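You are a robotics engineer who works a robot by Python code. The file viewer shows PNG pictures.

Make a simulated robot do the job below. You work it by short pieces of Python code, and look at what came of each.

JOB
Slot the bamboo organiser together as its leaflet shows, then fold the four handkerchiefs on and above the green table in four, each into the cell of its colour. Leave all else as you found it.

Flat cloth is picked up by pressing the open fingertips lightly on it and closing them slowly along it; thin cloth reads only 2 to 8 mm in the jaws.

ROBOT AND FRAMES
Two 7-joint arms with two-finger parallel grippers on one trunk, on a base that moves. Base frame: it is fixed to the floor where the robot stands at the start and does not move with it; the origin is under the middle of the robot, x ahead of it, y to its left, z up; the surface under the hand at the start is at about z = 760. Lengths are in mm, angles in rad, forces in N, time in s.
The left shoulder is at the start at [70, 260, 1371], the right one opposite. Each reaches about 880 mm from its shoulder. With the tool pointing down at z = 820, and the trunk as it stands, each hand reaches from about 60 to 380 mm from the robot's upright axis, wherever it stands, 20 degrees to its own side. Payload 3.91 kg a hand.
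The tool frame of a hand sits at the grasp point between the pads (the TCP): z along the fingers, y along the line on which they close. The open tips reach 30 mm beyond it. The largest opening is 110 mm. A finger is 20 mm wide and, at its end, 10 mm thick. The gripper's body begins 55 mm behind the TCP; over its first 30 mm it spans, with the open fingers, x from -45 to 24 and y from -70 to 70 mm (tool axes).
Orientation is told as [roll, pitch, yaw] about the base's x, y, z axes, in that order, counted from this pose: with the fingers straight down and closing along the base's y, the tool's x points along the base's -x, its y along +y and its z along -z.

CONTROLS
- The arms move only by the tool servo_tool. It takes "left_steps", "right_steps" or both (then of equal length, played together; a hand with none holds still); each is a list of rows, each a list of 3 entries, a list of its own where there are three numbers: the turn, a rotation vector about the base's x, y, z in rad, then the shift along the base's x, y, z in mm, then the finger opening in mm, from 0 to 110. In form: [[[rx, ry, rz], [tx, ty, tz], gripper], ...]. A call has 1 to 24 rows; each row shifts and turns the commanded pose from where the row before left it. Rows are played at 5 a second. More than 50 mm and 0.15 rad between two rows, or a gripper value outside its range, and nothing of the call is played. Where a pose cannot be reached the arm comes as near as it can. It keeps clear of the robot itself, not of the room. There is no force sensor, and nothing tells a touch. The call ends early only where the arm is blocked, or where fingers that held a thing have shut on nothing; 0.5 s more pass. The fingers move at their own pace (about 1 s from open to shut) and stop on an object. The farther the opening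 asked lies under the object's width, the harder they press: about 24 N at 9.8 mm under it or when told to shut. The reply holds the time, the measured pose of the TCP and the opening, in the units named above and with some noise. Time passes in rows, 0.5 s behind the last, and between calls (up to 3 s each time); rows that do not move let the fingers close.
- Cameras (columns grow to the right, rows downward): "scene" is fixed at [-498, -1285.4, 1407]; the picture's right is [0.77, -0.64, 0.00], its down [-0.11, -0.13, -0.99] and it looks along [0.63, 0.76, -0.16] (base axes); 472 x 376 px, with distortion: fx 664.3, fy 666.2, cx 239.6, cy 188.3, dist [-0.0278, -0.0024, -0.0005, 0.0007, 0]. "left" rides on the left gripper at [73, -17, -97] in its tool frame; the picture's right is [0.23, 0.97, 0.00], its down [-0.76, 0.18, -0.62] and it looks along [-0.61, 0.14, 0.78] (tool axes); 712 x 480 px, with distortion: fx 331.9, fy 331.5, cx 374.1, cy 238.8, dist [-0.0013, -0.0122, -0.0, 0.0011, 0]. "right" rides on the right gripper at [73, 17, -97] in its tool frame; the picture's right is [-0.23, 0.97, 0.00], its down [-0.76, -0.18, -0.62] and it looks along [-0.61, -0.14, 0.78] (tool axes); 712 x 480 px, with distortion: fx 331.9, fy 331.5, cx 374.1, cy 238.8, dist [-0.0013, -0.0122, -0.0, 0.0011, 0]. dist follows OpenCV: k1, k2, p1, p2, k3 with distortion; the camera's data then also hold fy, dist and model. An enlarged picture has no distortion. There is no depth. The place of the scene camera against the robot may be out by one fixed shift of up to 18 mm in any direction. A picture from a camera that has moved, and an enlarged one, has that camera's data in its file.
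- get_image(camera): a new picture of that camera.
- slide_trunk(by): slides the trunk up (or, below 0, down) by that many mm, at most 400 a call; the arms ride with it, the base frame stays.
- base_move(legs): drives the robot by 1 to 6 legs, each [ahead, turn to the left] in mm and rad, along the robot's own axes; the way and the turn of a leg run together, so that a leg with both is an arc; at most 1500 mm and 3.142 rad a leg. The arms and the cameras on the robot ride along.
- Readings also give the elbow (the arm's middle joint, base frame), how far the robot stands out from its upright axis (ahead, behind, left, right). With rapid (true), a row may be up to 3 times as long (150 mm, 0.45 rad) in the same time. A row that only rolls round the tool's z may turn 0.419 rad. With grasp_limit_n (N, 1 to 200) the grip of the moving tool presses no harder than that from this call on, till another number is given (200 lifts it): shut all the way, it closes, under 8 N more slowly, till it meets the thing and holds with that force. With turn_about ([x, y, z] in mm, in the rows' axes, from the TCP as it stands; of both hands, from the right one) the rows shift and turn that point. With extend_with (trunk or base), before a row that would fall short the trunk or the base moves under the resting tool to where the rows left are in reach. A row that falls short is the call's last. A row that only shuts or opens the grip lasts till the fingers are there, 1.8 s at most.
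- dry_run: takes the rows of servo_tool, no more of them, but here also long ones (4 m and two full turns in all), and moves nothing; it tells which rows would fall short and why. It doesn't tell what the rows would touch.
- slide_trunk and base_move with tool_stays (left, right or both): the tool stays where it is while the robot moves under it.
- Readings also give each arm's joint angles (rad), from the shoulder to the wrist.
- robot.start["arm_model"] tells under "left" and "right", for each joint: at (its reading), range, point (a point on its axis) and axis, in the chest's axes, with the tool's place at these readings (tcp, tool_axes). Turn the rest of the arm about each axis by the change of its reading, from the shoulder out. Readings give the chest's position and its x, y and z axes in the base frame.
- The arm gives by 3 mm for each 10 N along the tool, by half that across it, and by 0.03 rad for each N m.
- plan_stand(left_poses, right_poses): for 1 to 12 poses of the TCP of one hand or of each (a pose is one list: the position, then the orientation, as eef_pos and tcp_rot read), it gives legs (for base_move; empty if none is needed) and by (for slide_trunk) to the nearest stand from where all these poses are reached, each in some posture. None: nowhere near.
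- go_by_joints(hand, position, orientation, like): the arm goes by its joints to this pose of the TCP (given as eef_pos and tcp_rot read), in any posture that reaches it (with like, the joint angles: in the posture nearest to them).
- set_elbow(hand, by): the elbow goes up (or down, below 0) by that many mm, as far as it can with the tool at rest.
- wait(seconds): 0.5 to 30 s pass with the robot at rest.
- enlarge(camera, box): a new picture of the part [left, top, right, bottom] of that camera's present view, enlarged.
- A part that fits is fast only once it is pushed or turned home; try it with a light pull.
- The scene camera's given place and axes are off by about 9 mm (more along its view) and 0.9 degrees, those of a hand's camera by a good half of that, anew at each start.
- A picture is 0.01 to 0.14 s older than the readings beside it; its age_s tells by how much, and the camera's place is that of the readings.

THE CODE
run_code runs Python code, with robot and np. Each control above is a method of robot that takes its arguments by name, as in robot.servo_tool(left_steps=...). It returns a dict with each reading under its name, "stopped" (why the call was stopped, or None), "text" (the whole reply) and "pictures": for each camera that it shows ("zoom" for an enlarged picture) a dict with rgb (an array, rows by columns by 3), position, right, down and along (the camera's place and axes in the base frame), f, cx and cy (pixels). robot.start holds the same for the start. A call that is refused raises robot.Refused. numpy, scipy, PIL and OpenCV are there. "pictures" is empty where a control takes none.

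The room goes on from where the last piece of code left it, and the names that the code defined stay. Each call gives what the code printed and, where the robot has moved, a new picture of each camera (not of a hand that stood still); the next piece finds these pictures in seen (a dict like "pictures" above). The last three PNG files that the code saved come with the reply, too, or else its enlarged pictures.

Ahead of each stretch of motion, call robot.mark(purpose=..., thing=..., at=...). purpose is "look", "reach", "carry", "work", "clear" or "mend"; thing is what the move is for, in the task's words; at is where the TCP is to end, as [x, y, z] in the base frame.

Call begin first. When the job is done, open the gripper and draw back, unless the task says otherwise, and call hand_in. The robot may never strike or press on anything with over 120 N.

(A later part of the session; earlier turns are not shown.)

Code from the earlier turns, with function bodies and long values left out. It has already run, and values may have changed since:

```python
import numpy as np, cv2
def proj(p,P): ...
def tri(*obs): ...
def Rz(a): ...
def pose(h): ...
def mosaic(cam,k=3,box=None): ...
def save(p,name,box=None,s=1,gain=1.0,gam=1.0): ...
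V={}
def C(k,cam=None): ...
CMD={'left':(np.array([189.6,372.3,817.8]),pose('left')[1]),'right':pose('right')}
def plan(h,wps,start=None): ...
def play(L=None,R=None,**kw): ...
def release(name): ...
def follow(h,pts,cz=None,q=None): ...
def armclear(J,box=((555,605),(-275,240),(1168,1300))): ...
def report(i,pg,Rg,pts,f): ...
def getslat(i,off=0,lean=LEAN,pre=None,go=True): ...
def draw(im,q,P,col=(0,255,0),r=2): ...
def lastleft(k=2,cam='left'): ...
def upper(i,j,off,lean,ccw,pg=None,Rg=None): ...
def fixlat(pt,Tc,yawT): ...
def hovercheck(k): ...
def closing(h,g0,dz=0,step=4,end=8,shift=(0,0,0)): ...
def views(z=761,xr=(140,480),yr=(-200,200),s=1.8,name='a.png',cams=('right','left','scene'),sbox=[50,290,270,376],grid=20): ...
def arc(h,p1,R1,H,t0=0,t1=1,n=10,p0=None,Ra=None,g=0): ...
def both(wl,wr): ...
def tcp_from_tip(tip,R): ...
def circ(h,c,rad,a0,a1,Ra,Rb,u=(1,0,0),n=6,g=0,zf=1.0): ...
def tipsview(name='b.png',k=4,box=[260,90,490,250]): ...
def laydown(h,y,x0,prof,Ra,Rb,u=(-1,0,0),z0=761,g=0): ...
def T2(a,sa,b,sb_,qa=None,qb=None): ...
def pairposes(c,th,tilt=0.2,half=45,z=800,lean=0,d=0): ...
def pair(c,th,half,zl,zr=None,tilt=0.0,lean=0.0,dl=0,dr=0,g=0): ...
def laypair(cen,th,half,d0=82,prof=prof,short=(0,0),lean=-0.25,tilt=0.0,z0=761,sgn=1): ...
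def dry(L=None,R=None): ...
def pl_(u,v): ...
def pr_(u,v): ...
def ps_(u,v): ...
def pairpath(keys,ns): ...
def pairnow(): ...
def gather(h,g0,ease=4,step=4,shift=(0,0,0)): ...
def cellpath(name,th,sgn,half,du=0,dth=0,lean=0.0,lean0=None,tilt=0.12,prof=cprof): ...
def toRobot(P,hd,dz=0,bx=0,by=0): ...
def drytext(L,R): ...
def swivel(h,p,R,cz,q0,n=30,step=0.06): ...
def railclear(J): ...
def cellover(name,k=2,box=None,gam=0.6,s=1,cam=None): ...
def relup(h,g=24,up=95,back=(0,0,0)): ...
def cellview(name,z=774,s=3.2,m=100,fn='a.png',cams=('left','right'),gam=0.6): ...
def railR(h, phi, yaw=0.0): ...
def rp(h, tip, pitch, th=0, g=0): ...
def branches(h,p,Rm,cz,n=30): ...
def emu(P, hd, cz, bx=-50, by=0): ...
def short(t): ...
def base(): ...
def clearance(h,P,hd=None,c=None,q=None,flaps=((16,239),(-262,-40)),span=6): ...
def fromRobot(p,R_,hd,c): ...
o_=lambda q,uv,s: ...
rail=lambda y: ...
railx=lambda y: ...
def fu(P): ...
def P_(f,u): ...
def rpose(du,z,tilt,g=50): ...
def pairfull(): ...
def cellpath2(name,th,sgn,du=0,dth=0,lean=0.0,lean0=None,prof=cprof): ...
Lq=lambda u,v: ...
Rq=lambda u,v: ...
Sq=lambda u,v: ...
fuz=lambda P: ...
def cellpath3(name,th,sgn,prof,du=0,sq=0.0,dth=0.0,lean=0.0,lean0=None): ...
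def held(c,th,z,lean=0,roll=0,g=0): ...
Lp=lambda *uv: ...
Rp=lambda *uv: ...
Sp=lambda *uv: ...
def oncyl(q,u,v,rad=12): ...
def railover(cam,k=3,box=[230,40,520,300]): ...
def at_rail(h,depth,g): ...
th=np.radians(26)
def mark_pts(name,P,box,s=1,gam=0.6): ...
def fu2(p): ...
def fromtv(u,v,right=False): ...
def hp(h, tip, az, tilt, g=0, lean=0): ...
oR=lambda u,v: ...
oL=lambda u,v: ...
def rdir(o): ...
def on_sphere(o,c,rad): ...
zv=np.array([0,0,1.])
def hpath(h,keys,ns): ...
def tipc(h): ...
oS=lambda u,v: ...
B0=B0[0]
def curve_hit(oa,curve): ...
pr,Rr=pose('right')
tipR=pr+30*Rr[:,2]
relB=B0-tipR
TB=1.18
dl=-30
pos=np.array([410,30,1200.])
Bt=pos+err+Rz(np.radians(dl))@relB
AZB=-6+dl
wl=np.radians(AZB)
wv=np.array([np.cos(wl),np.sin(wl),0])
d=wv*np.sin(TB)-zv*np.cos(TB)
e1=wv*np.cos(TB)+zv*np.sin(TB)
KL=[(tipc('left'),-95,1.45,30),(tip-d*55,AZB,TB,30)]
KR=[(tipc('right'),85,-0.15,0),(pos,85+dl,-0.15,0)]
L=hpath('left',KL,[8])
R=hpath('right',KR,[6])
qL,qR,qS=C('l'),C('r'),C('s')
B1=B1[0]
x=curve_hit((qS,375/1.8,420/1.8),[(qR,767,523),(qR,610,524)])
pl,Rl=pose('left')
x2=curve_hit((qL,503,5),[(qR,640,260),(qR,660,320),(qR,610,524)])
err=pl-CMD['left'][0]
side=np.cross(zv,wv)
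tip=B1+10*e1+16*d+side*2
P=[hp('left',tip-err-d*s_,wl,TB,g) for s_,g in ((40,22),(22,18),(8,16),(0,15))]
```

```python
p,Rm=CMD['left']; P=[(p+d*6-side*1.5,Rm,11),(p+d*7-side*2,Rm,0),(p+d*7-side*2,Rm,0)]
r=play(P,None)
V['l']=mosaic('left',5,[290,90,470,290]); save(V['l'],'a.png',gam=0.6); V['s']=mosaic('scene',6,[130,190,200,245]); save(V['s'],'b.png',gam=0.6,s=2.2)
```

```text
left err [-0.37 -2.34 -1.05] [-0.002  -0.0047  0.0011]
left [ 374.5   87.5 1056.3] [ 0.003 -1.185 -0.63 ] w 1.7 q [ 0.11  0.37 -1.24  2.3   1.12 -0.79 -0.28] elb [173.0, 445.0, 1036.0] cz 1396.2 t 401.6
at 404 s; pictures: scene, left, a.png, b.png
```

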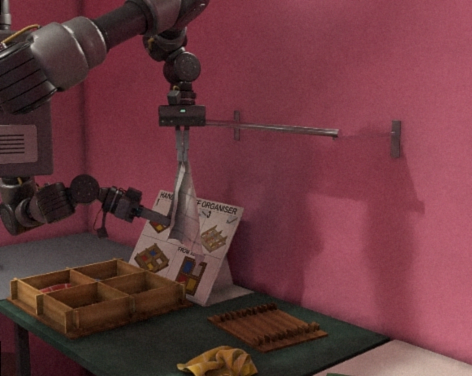

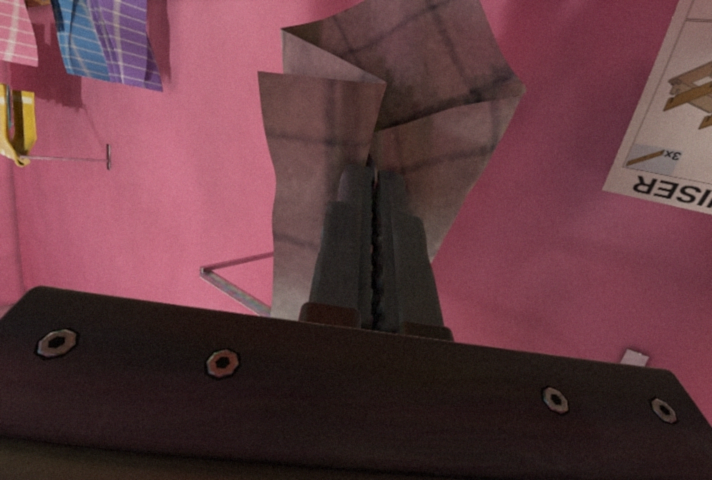

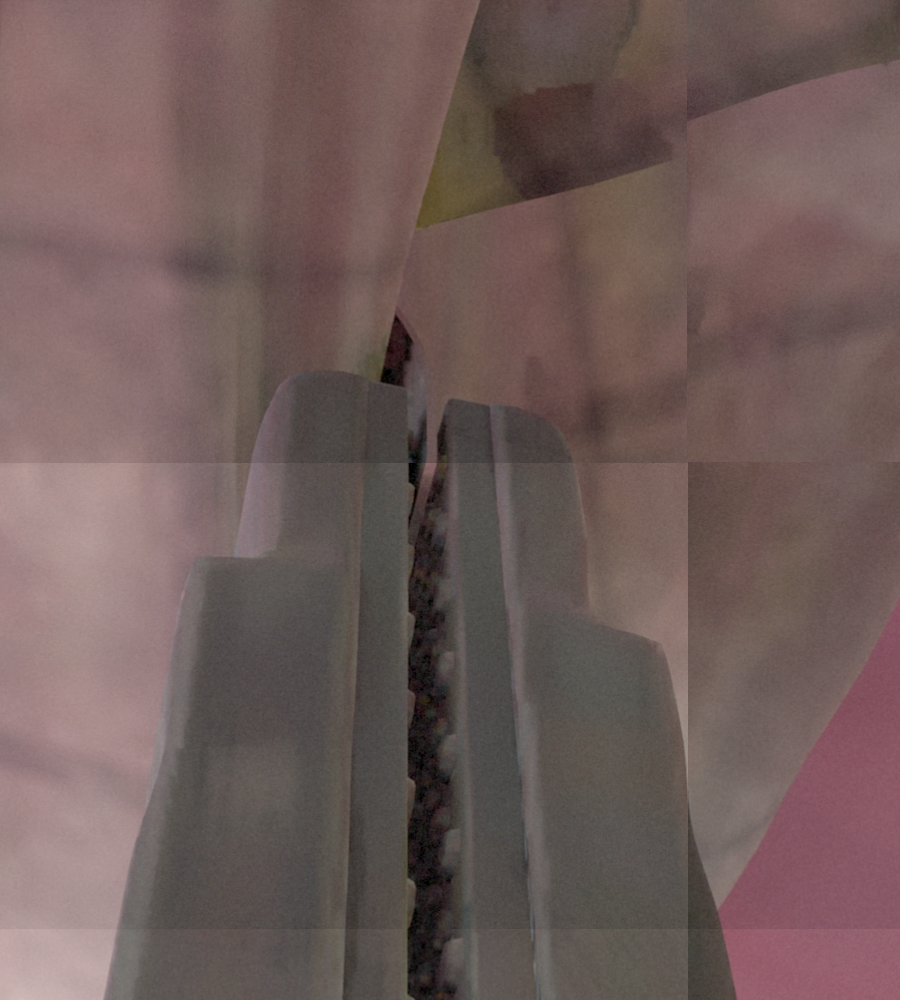

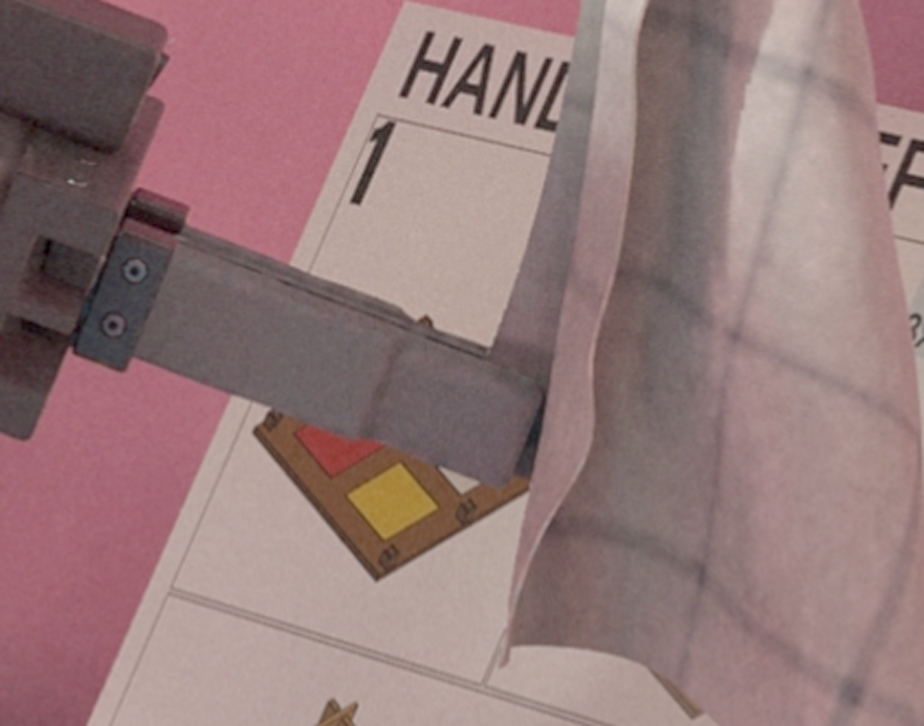

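```python
f_=Rz(th)@np.array([1,0,0.]); u_=Rz(th)@np.array([0,1,0.]); c3d=np.array([328,32,0.])
def FU(f,u,z): return c3d+f_*f+u_*u+[0,0,z]
def fu(p): p=np.asarray(p,float); return np.round([(p-c3d)@f_,(p-c3d)@u_,p[2]],1)
tl_,tr_=FU(72,103,1025),FU(72,-100,1011)
KL=[(tipc('left'),AZB,TB,0),((tipc('left')+tl_)/2+[-10,22,10],-50,0.6,0),(tl_,-64,0,0)]
KR=[(tipc('right'),55,-0.15,0),((tipc('right')+tr_)/2+[0,-8,20],85,-0.1,0),(tr_,116,0,0)]
L=hpath('left',KL,[6,6]); R=hpath('right',KR,[6,6])
print(np.round([np.linalg.norm(l[0]+30*l[1][:,2]-r_[0]-30*r_[1][:,2]) for l,r_ in zip(L,R)])); dry(L,R)
print([x[0] for x in clearance('right',R[::2],flaps=(),span=3)],[x[0] for x in clearance('left',L[::2],flaps=(),span=3)])
robot.mark(purpose='carry',thing='white handkerchief',at=[float(x) for x in L[-1][0]]); r=play(L,R)
V['s']=mosaic('scene',6,[110,200,235,360]); save(V['s'],'b.png',gam=0.6,s=1.2); tipsview('a.png',3,[220,30,540,300])
```

```text
[155. 153. 154. 158. 165. 175. 176. 178. 182. 188. 195. 203.]
Traceback (most recent call last):
  File "code215", line 9, in <module>
    print(np.round([np.linalg.norm(l[0]+30*l[1][:,2]-r_[0]-30*r_[1][:,2]) for l,r_ in zip(L,R)])); dry(L,R)
                                                                                                   ~~~^^^^^
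  File "code111", line 7, in dry
    if 'every row is in reach' not in t: raise RuntimeError(t)
                                         ^^^^^^^^^^^^^^^^^^^^^
RuntimeError: left hand would fall short: row 6, 7, 8, 9, 10, 11, 12 (row 6: the arm would meet the robot's body; short by 5.0 mm and 0.052 rad; another posture of the arm reaches the last pose; with extend_with the robot looks for a place from which the rows are in reach)
at 404 s; pictures: scene
```

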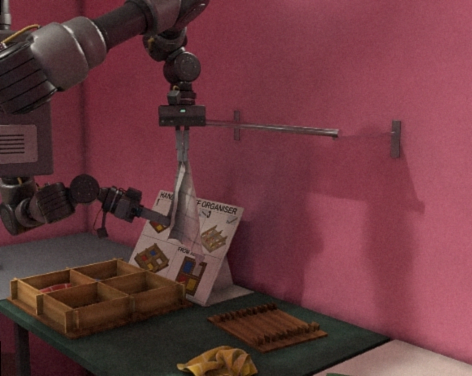

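```python
opts={}
for nm,(m1,m2) in dict(a=(((385,130,1050),-75,1.0),((365,150,1040),-80,0.5)),b=(((400,140,1070),-65,0.9),((375,155,1050),-70,0.45)),c=(((405,140,1060),-85,1.0),((380,155,1040),-85,0.5)),d=(((410,130,1060),-45,0.8),((385,155,1040),-55,0.35))).items():
    KL=[(tipc('left'),AZB,TB,0),(*m1,0),(*m2,0),(tl_,-64,0,0)]
    KR=[(tipc('right'),55,-0.15,0),((415,5,1170),75,-0.12,0),((428,-18,1090),98,-0.06,0),(tr_,116,0,0)]
    L=hpath('left',KL,[7,5,5]); R=hpath('right',KR,[7,5,5]); opts[nm]=(L,R)
    print(nm,max(np.round([np.linalg.norm(l[0]+30*l[1][:,2]-r_[0]-30*r_[1][:,2]) for l,r_ in zip(L,R)])),drytext(L,R)[:260])
```

```text
a 203.0 every row is in reach
b 203.0 every row is in reach
c 203.0 every row is in reach
d 203.0 left hand would fall short: row 10, 11, 12, 13, 14, 15, 16, 17 (row 10: the arm would meet the robot's body; short by 5.0 mm and 0.105 rad; another posture of the arm reaches the last pose; with extend_with the robot looks for a place from which the rows are i
at 404 s; pictures: scene
```

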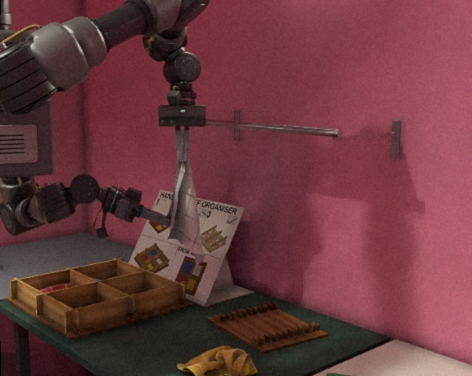

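```python
L,R=opts['b']; L=L[:]; dry(L,R)
print([x[0] for x in clearance('right',R[::2],flaps=(),span=3)],[x[0] for x in clearance('left',L[::2],flaps=(),span=3)])
robot.mark(purpose='carry',thing='white handkerchief',at=[float(x) for x in L[-1][0]]); r=play(L,R)
V['s']=mosaic('scene',6,[110,200,235,360]); save(V['s'],'b.png',gam=0.6,s=1.2); tipsview('a.png',3,[220,30,540,300])
```

```text
[198, 195, 191, 188, 172, 159, 150, 147, 141] [354, 320, 276, 234, 204, 187, 174, 160, 151]
left err [-0.16 -2.24 -0.7 ] [-0.0027 -0.0036  0.004 ]
left [ 347.4  153.9 1054.3] [ 0.002 -0.004 -1.113] w 1.7 q [ 1.72  0.26 -2.12  2.25 -1.08 -0.2   2.65] elb [470.0, 318.0, 1434.0] cz 1395.7 t 408.3
right err [-1.95 -3.38  0.  ] [ 0.004  -0.0036  0.0004]
right [ 434.6  -29.7 1041. ] [-0.005 -0.002  2.025] w 1.8 q [ 1.76 -0.1  -2.25  1.54 -0.87  0.2   0.91] elb [321.0, -189.0, 1446.0] cz 1395.7 t 408.3
at 409 s; pictures: scene, right, left, b.png, a.png
```

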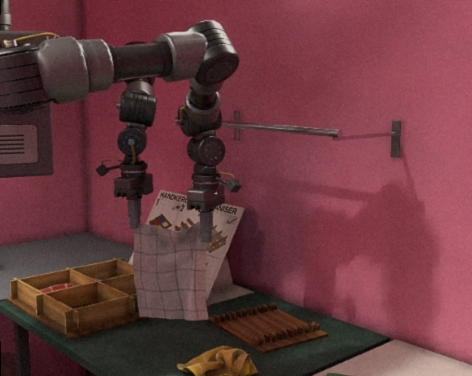

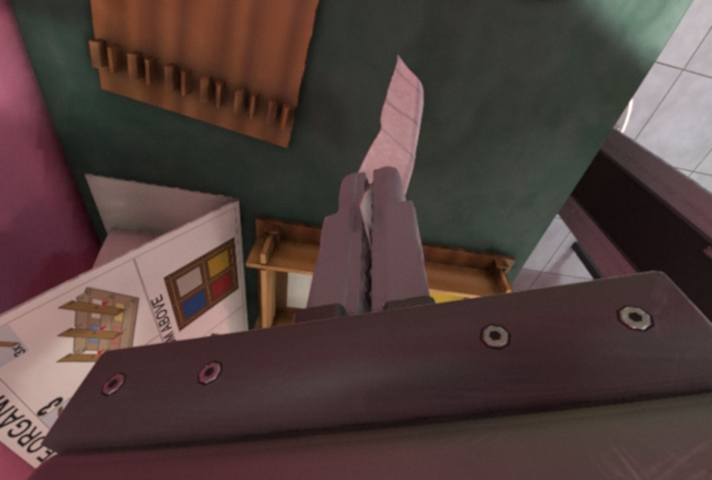

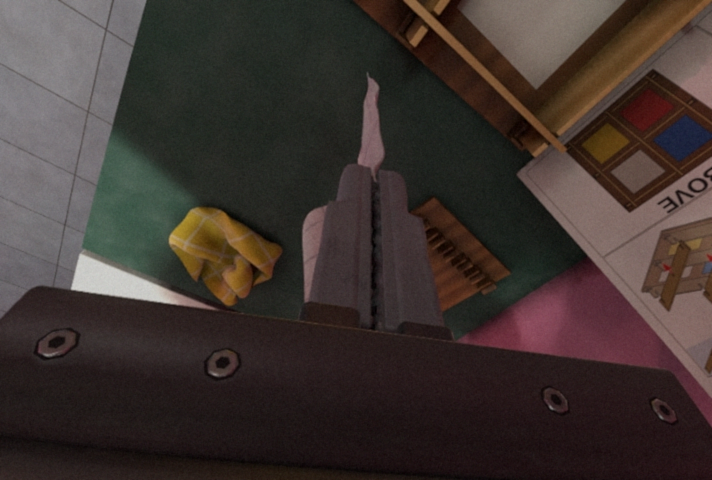

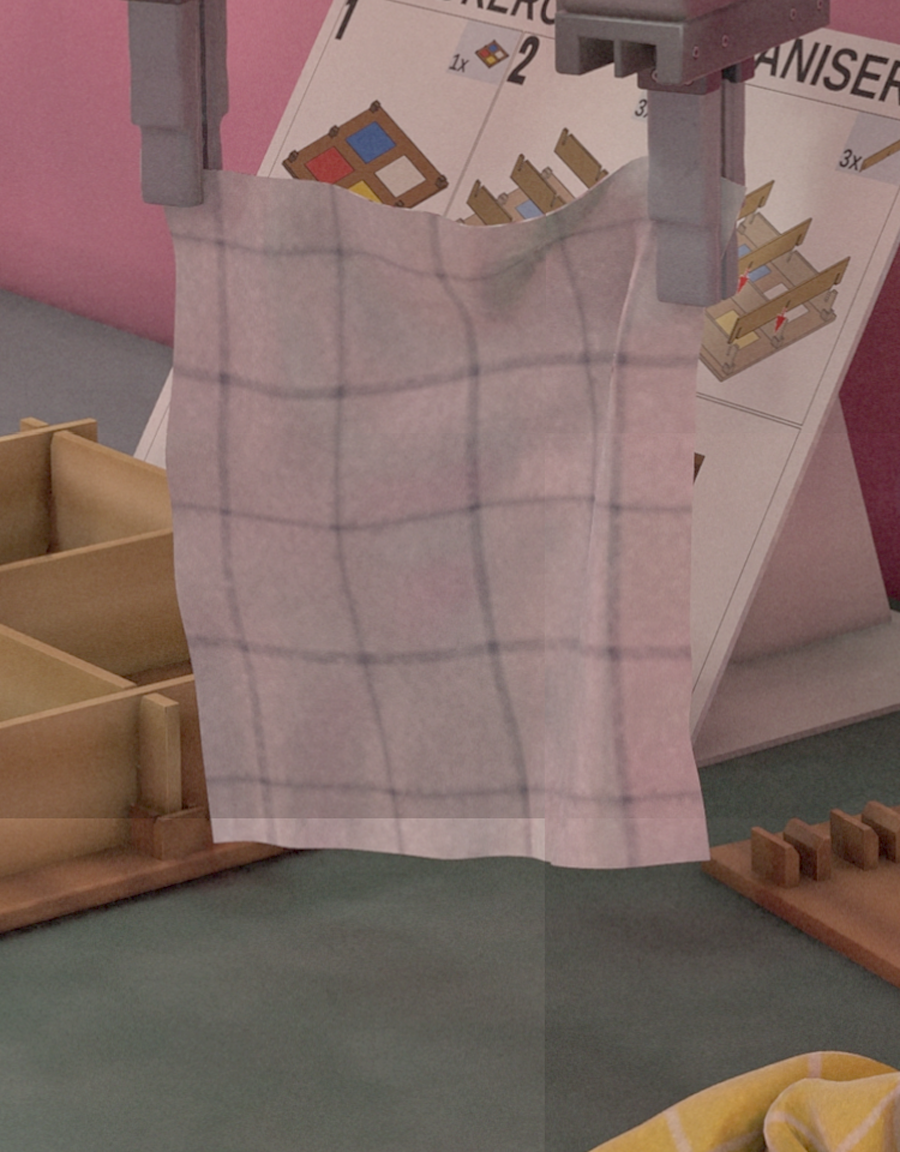

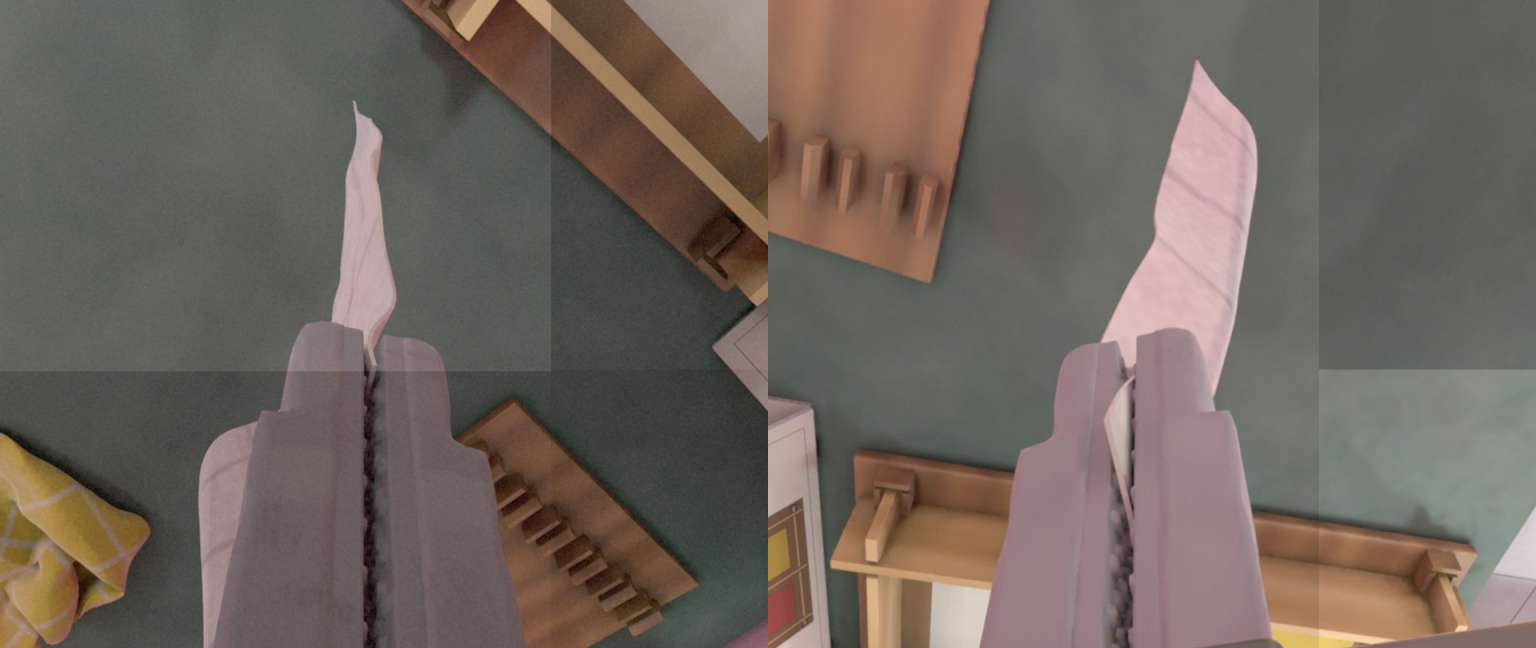

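```python
qS=C('s'); V['l']=mosaic('left',3,[220,30,540,300]); V['r']=mosaic('right',3,[220,30,540,300]); qL,qR=C('l'),C('r')
oS=lambda u,v:(qS,u/1.2,v/1.2); oL=lambda u,v:(qL,u/0.8,v/0.8); oR=lambda u,v:(qR,(u-768)/0.8,v/0.8)
for nm,o in dict(BL=(oS(213,842),oL(354,101)),BR=(oS(708,862),oR(1197,61)),TR=(oS(745,183),oR(1104,418))).items():
    x=tri(*o); print(nm,fu(x[0]),x[1])
def onplane(o,f):
    p=o[0]['position']; d=rdir(o); return p+d*((f-(p-c3d)@f_)/(d@f_))
for nm,uv in dict(tipLa=(143,203),tipLb=(202,205),tipRa=(660,302),tipRb=(720,304),edgeL=(205,170),sideL=(168,208),sideL24=(172,235),edgeR=(645,157),sideR=(700,360),sideR2=(715,305),crossR=(640,222),top24L=(217,171),top72=(330,184),top120=(432,214),top168=(557,212)).items():
    print(nm,fu(onplane(oS(*uv),72 if 'tip' not in nm else 62)))
for h in ('left','right'): p,Rm=pose(h); print(h,fu(p+30*Rm[:,2]))
```

```text
BL [ 69.6  92.3 789.1] [0.6, 0.6]
BR [  45.5 -118.   823.3] [0.1, 0.1]
TR [  68.5 -121.2 1051.3] [0.8, 0.8]
tipLa [  62.   111.7 1023.1]
tipLb [  62.    87.4 1024.8]
tipRa [  62.   -92.  1009.5]
tipRb [  62.  -114.4 1011.2]
edgeL [  72.    92.4 1034.8]
sideL [  72.   108.  1019.6]
sideL24 [  72.   106.6 1010. ]
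edgeR [  72.   -81.3 1056. ]
sideR [  72.  -101.8  988.3]
sideR2 [  72.  -107.5 1007.9]
crossR [  72.   -79.3 1033.5]
top24L [  72.    87.4 1034.9]
top72 [  72.    41.5 1034.7]
top120 [  72.     1.1 1028.2]
top168 [  72.   -47.7 1033.8]
left [  70.9  100.9 1024.3]
right [  68.9 -102.1 1011. ]
at 409 s; pictures: 2444_zoom.png, 2445_zoom.png, 2446_zoom.png
```

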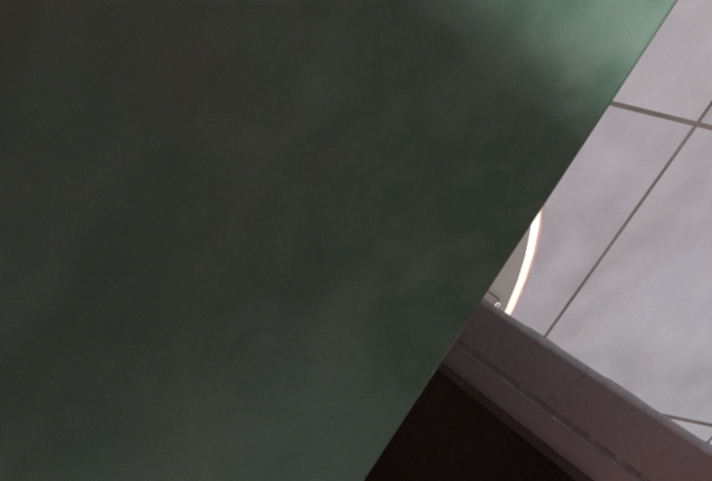

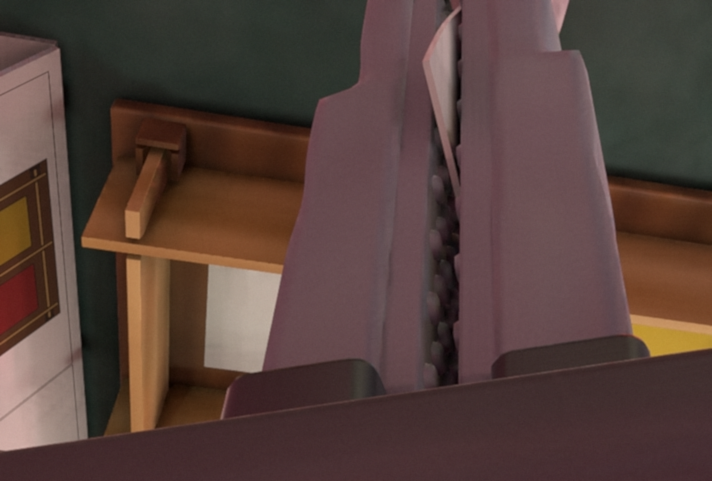

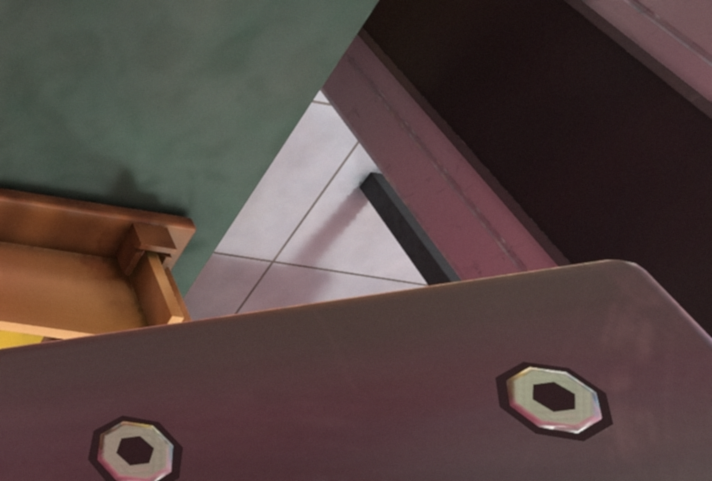

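```python
LF={'left':232,'right':198}; UU={'left':110,'right':-109}; TT={'left':0.0,'right':-0.26}
def pp(f,dh,lean=0,k=1,g=0,fr=None,du=(0,0),hs=None):
    out=[]
    for i,h in enumerate(('left','right')):
        hh=(LF[h]+dh) if hs is None else hs[i]
        out.append(hp(h,FU(f if (fr is None or h=='left') else fr,UU[h]+du[i],761+hh),th-np.pi/2 if h=='left' else th+np.pi/2,TT[h]*k,g,lean))
    return out
prof1=[(4,0),(16,-7),(34,-14),(54,-26),(74,-42),(94,-60),(114,-80),(134,-100),(152,-117)]
a=pp(72,12); L=plan('left',[dict(p=a[0][0],R=a[0][1],n=3)]); R=plan('right',[dict(p=a[1][0],R=a[1][1],n=3)])
for d_,dh in prof1:
    l,r_=pp(72-d_,dh); L.append(l); R.append(r_)
dry(L,R); robot.mark(purpose='work',thing='white handkerchief',at=[float(x) for x in L[-1][0]]); r=play(L,R)
views(z=762,xr=(170,470),yr=(-130,190),s=1.9,sbox=[80,270,220,376]); save(V['cscene'],'b.png',gam=0.6,s=1.8)
```

```text
left err [-0.48 -1.9  -0.3 ] [-0.0027 -0.0036  0.004 ]
left [207.4  93.9 905.7] [ 0.002 -0.004 -1.113] w 1.7 q [ 1.23 -0.11 -2.19  2.01 -1.18 -0.56  2.87] elb [406.0, 193.0, 1253.0] cz 1395.7 t 412.7
right err [-2.1  -3.59 -0.39] [0.0018 0.0009 0.0054]
right [298.4 -97.7 870.6] [0.    0.258 2.03 ] w 1.8 q [ 1.27  0.02 -2.24  1.7  -1.17 -0.53  1.02] elb [294.0, -229.0, 1265.0] cz 1395.7 t 412.7
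at 413 s; pictures: scene, right, left, a.png, b.png
```

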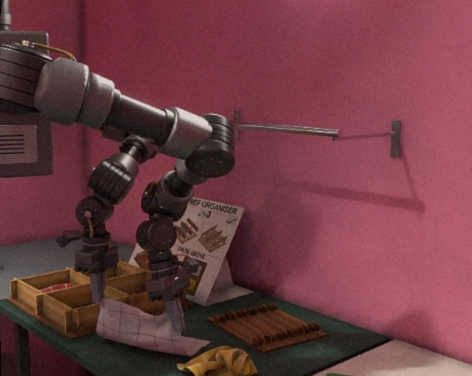

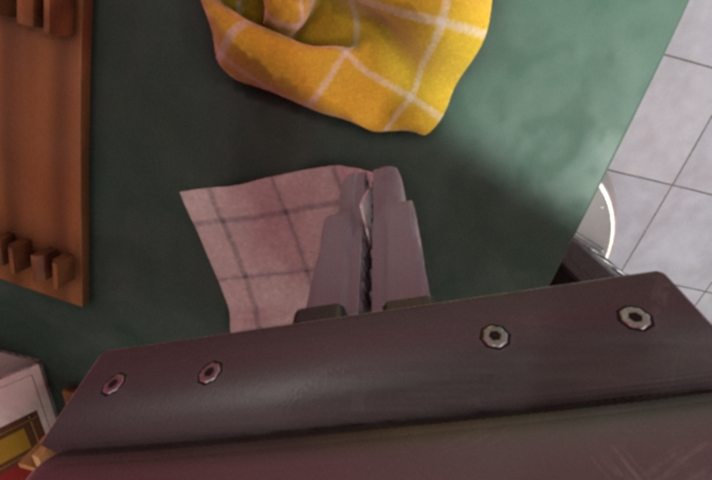

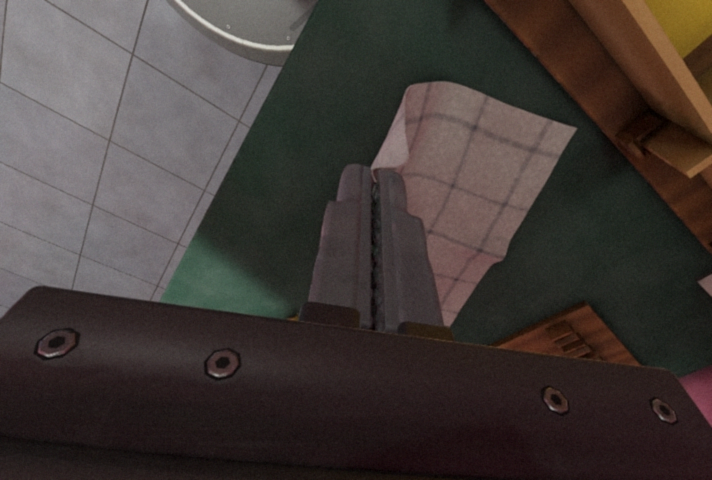

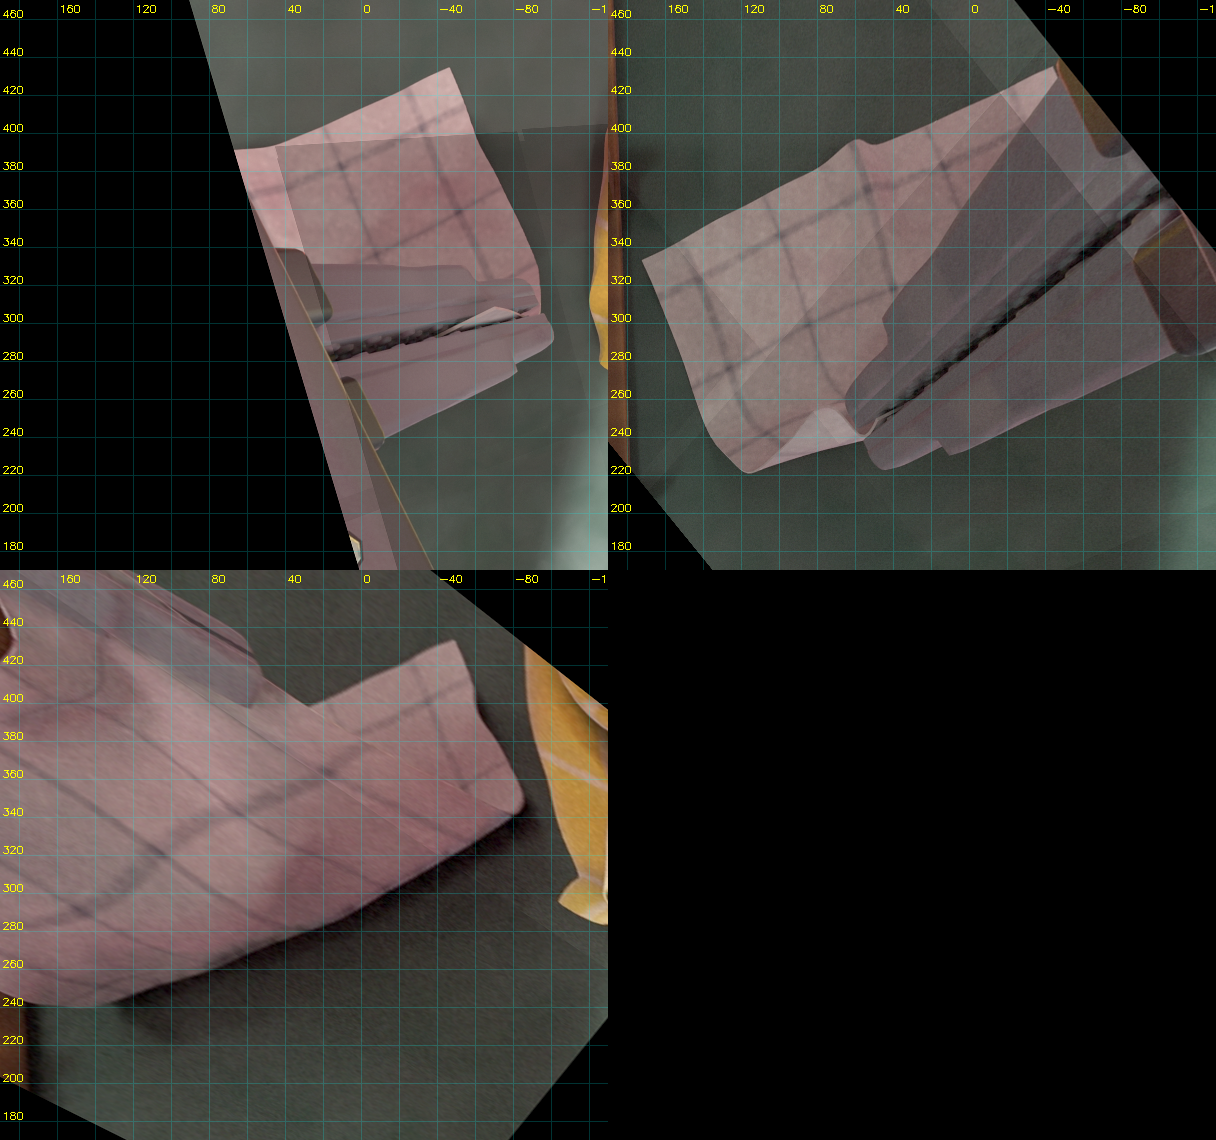

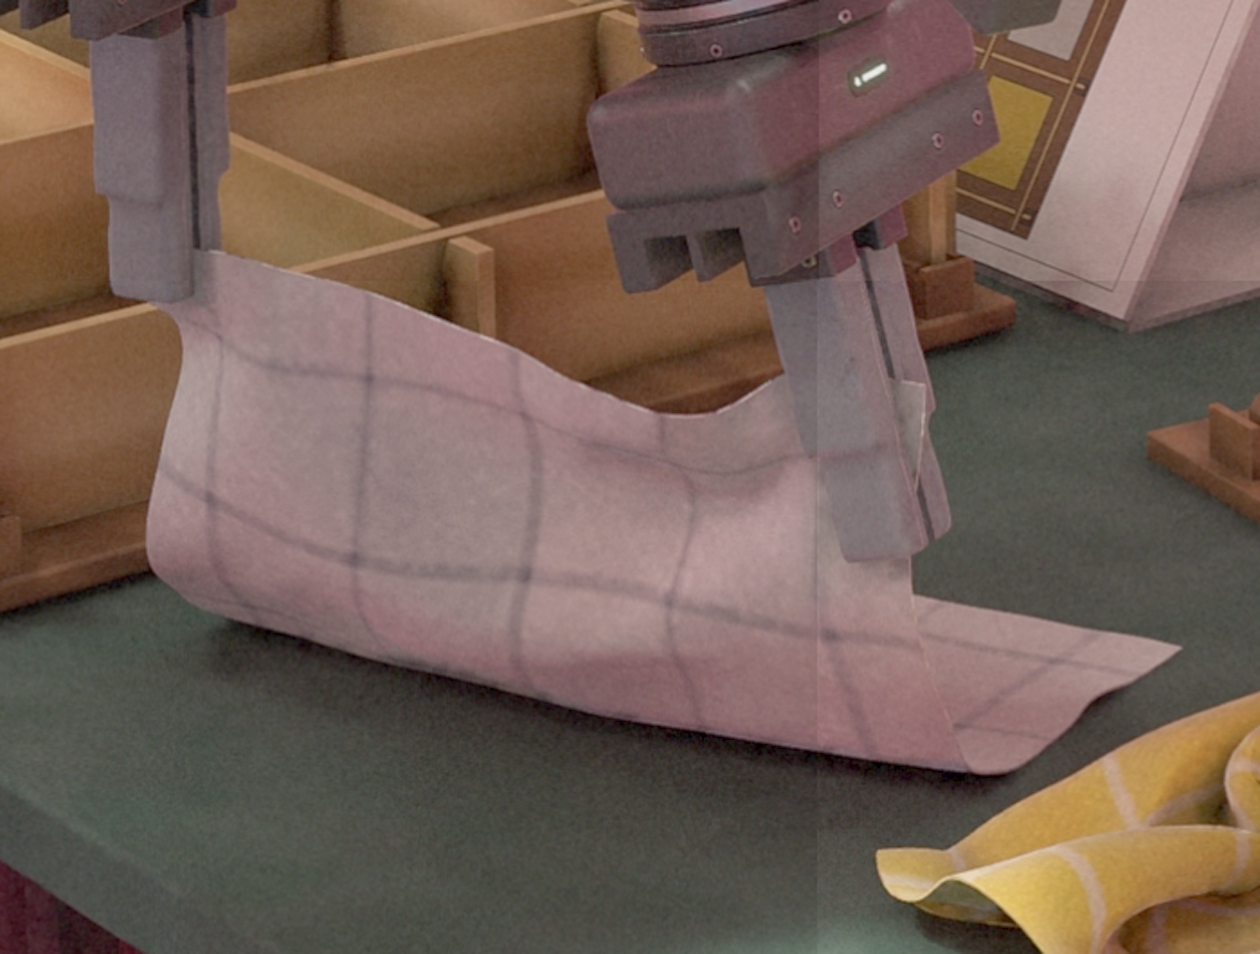

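```python
AL=[(-63,111),(-33,106),(-1,93),(24,73),(41,51),(50,29),(55,15),(56,9)]
AR=[(-66,78),(-43,74),(-20,65),(-3,51),(8,37),(15,24),(18.5,15),(19.5,11)]
for LE in (0.45,0.38,0.3):
    L=[];R=[]
    for i,(a,b) in enumerate(zip(AL,AR)):
        k=min(1,(i+1)/4); l,r_=pp(a[0],0,lean=LE*min(1,(i+1)/7),fr=b[0],du=(5.5*k,1.5*k),hs=(a[1],b[1])); L.append(l);R.append(r_)
    t=short(drytext(L,R)); print(LE,t)
    if t=='OK': break
robot.mark(purpose='work',thing='white handkerchief',at=[float(x) for x in L[-1][0]]); r=play(L,R)
views(z=763,xr=(170,470),yr=(-130,190),s=1.9,sbox=[80,270,220,376]); save(V['cscene'],'b.png',gam=0.6,s=1.8)
```

```text
0.45 right: row 5, 7 (row 5: the arm would meet the robot'
0.38 right: row 6 (row 6: the arm would meet the robot's b
0.3 OK
left err [-0.67 -2.05 -0.46] [-0.0036  0.0005  0.    ]
left [335.  162.2 798.2] [-0.302 -0.003 -1.117] w 1.7 q [ 1.07  0.36 -2.12  1.51 -0.72 -0.13  1.83] elb [423.0, 372.0, 1209.0] cz 1396.1 t 417.1
right err [-3.07 -4.12  0.5 ] [ 0.0022 -0.0075 -0.0011]
right [393.9 -49.5 800.2] [0.302 0.25  2.1  ] w 1.8 q [ 0.62 -0.2  -0.8   0.66 -0.78 -1.51 -0.85] elb [196.0, -117.0, 1110.0] cz 1396.1 t 417.1
at 417 s; pictures: scene, right, left, a.png, b.png
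```

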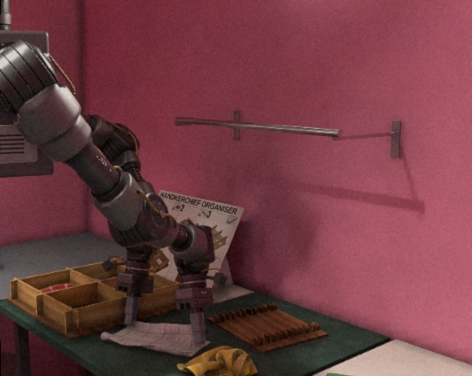

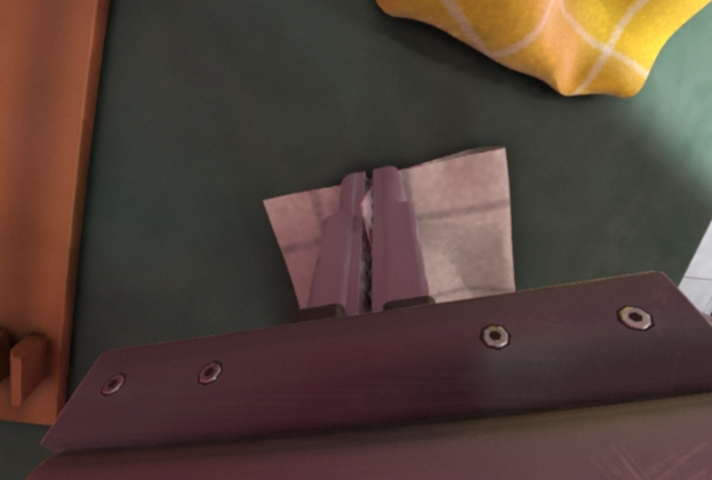

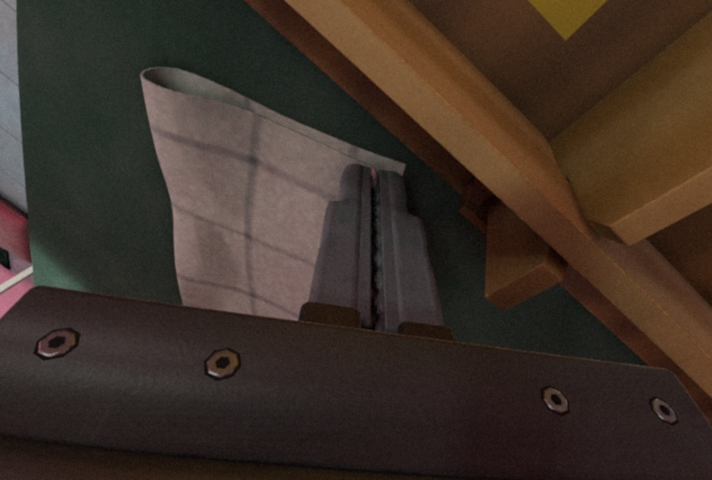

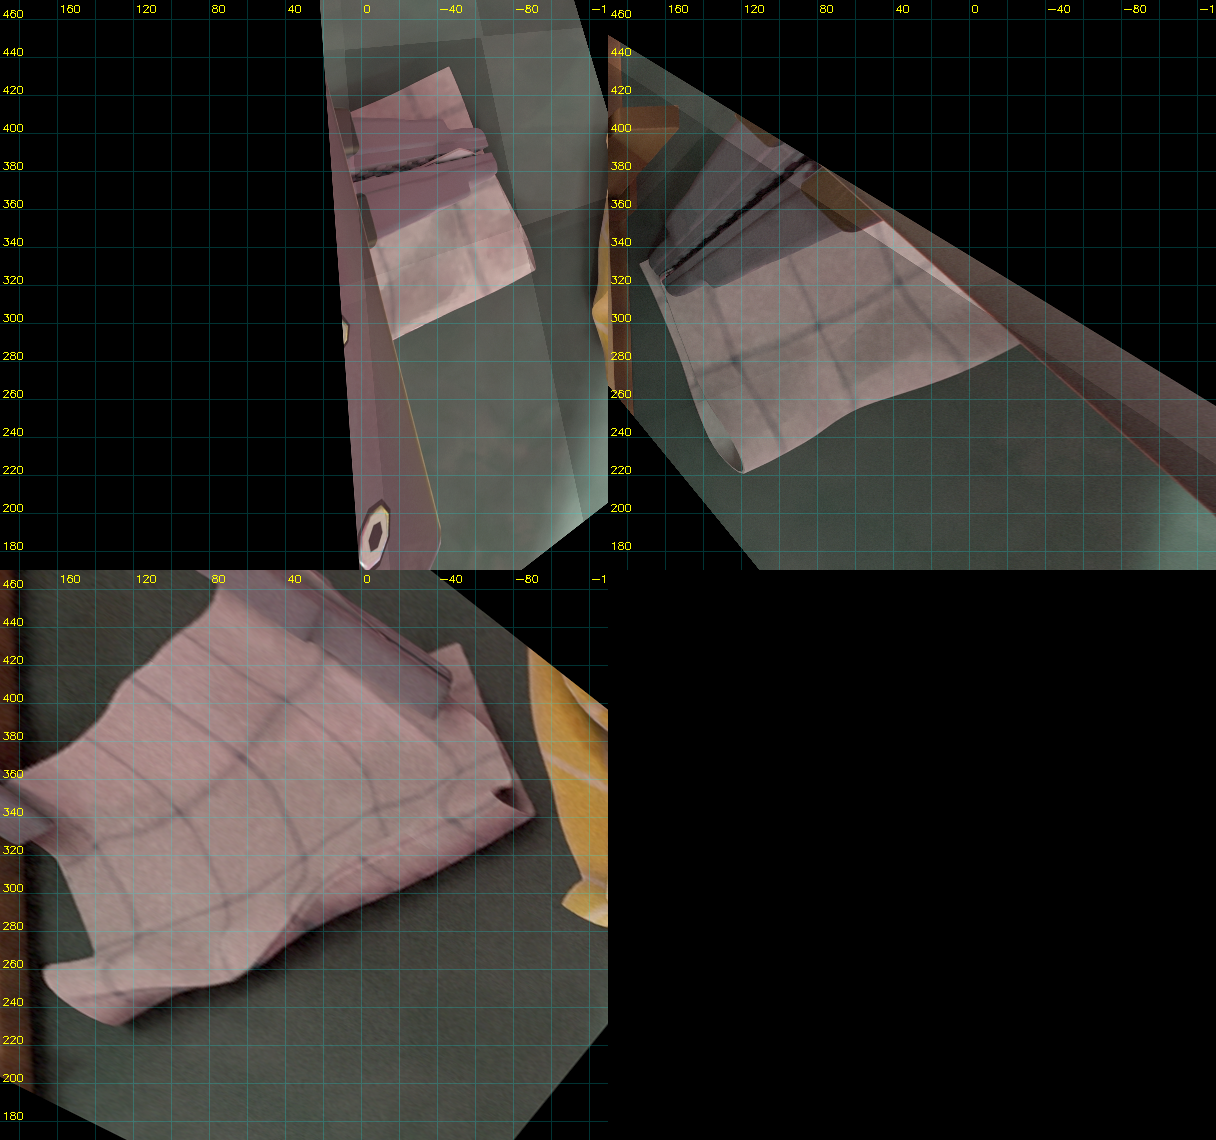

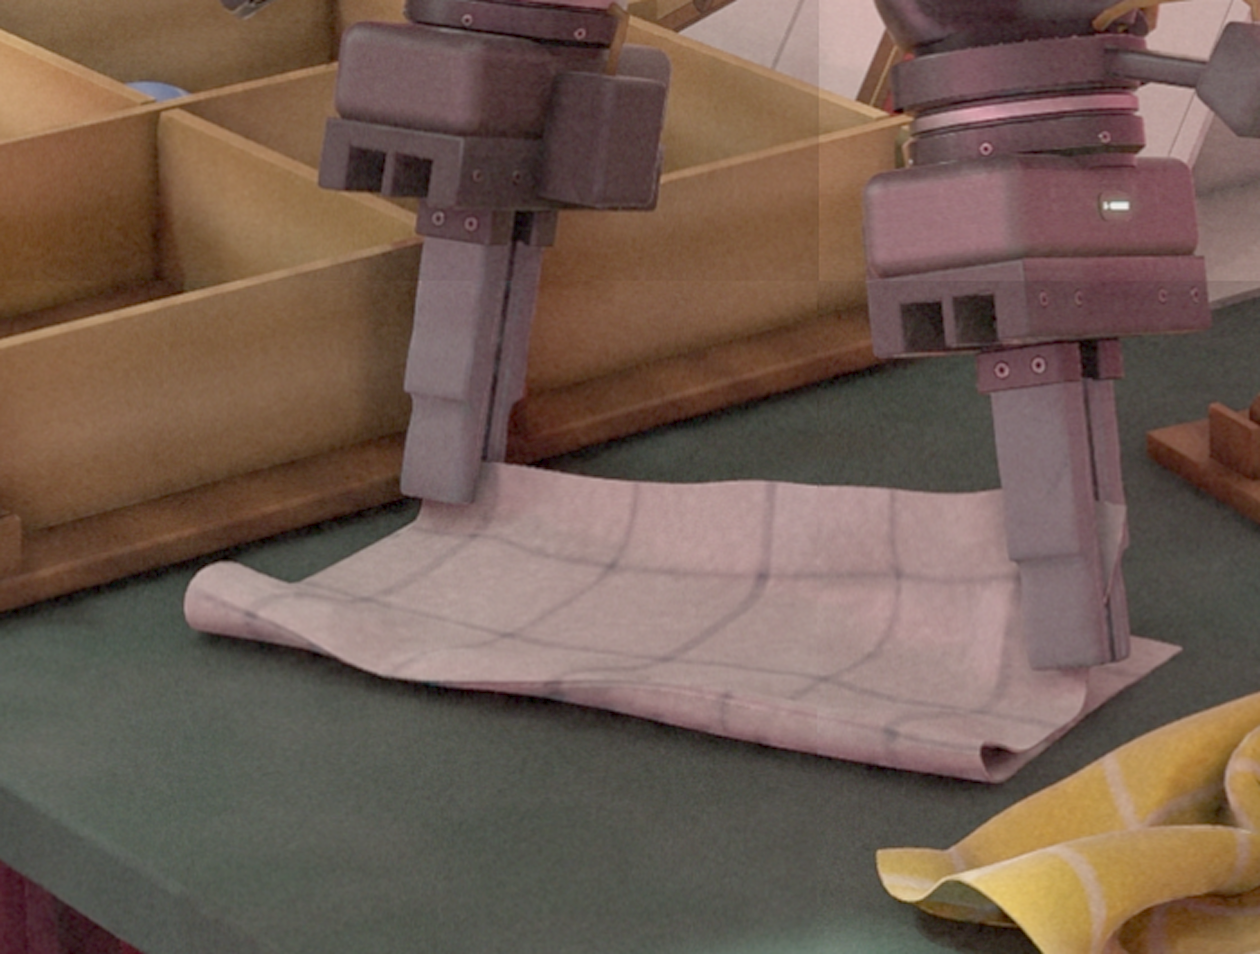

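```python
def one(h,f,u,z,tilt,lean,g): return hp(h,FU(f,u,z),th-np.pi/2 if h=='left' else th+np.pi/2,tilt,g,lean)
L=[one('left',xf+g/2,u,z,0,le,g) for xf,u,z,le,g in [(56,115,769.5,0.2,10),(58,114,767,0.1,13),(62,113,765.5,0.03,13),(66,112,765,0,13),(68,111,766,0,13),(66,108,772,0,14),(60,104,785,0,16),(45,100,800,0,24),(20,96,812,0,36),(-10,92,818,0,48)]]
R=[one('right',xf+g/2,u,z,ti,le,g) for xf,u,z,ti,le,g in [(19,-107,772,-0.22,0.24,10),(21,-106,769.5,-0.14,0.17,16),(29,-105,767.5,-0.06,0.1,16),(40,-104,766,0,0.04,16),(51,-104,765.5,0,0,16),(62,-104,765.5,0,0,16),(66,-104,770,0,0,16),(55,-102,792,0,0,22),(25,-98,810,0,0,36),(-10,-92,818,0,0,48)]]
print(drytext(L,R)[:300]); dry(L,R)
robot.mark(purpose='work',thing='white handkerchief',at=[float(x) for x in L[3][0]]); r=play(L,R)
views(z=763,xr=(170,470),yr=(-130,190),s=1.9,sbox=[80,295,220,376]); save(V['cscene'],'b.png',gam=0.6,s=1.8)
```

```text
every row is in reach
left err [-0.35 -1.93 -0.6 ] [-0.0062  0.0014  0.    ]
left [299.9 118.9 847.4] [-0.004 -0.005 -1.117] w 48.0 q [ 1.14  0.15 -2.12  1.76 -1.02 -0.53  2.31] elb [426.0, 291.0, 1224.0] cz 1395.9 t 420.6
right err [-2.71 -4.15 -1.  ] [ 0.0004 -0.0054  0.0014]
right [378.2 -48.7 847. ] [-0.005  0.002  2.026] w 48.4 q [ 0.36 -0.16 -0.25  1.2  -1.26 -1.63 -0.76] elb [121.0, -126.0, 1059.0] cz 1395.9 t 420.6
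at 421 s; pictures: scene, right, left, a.png, b.png
```

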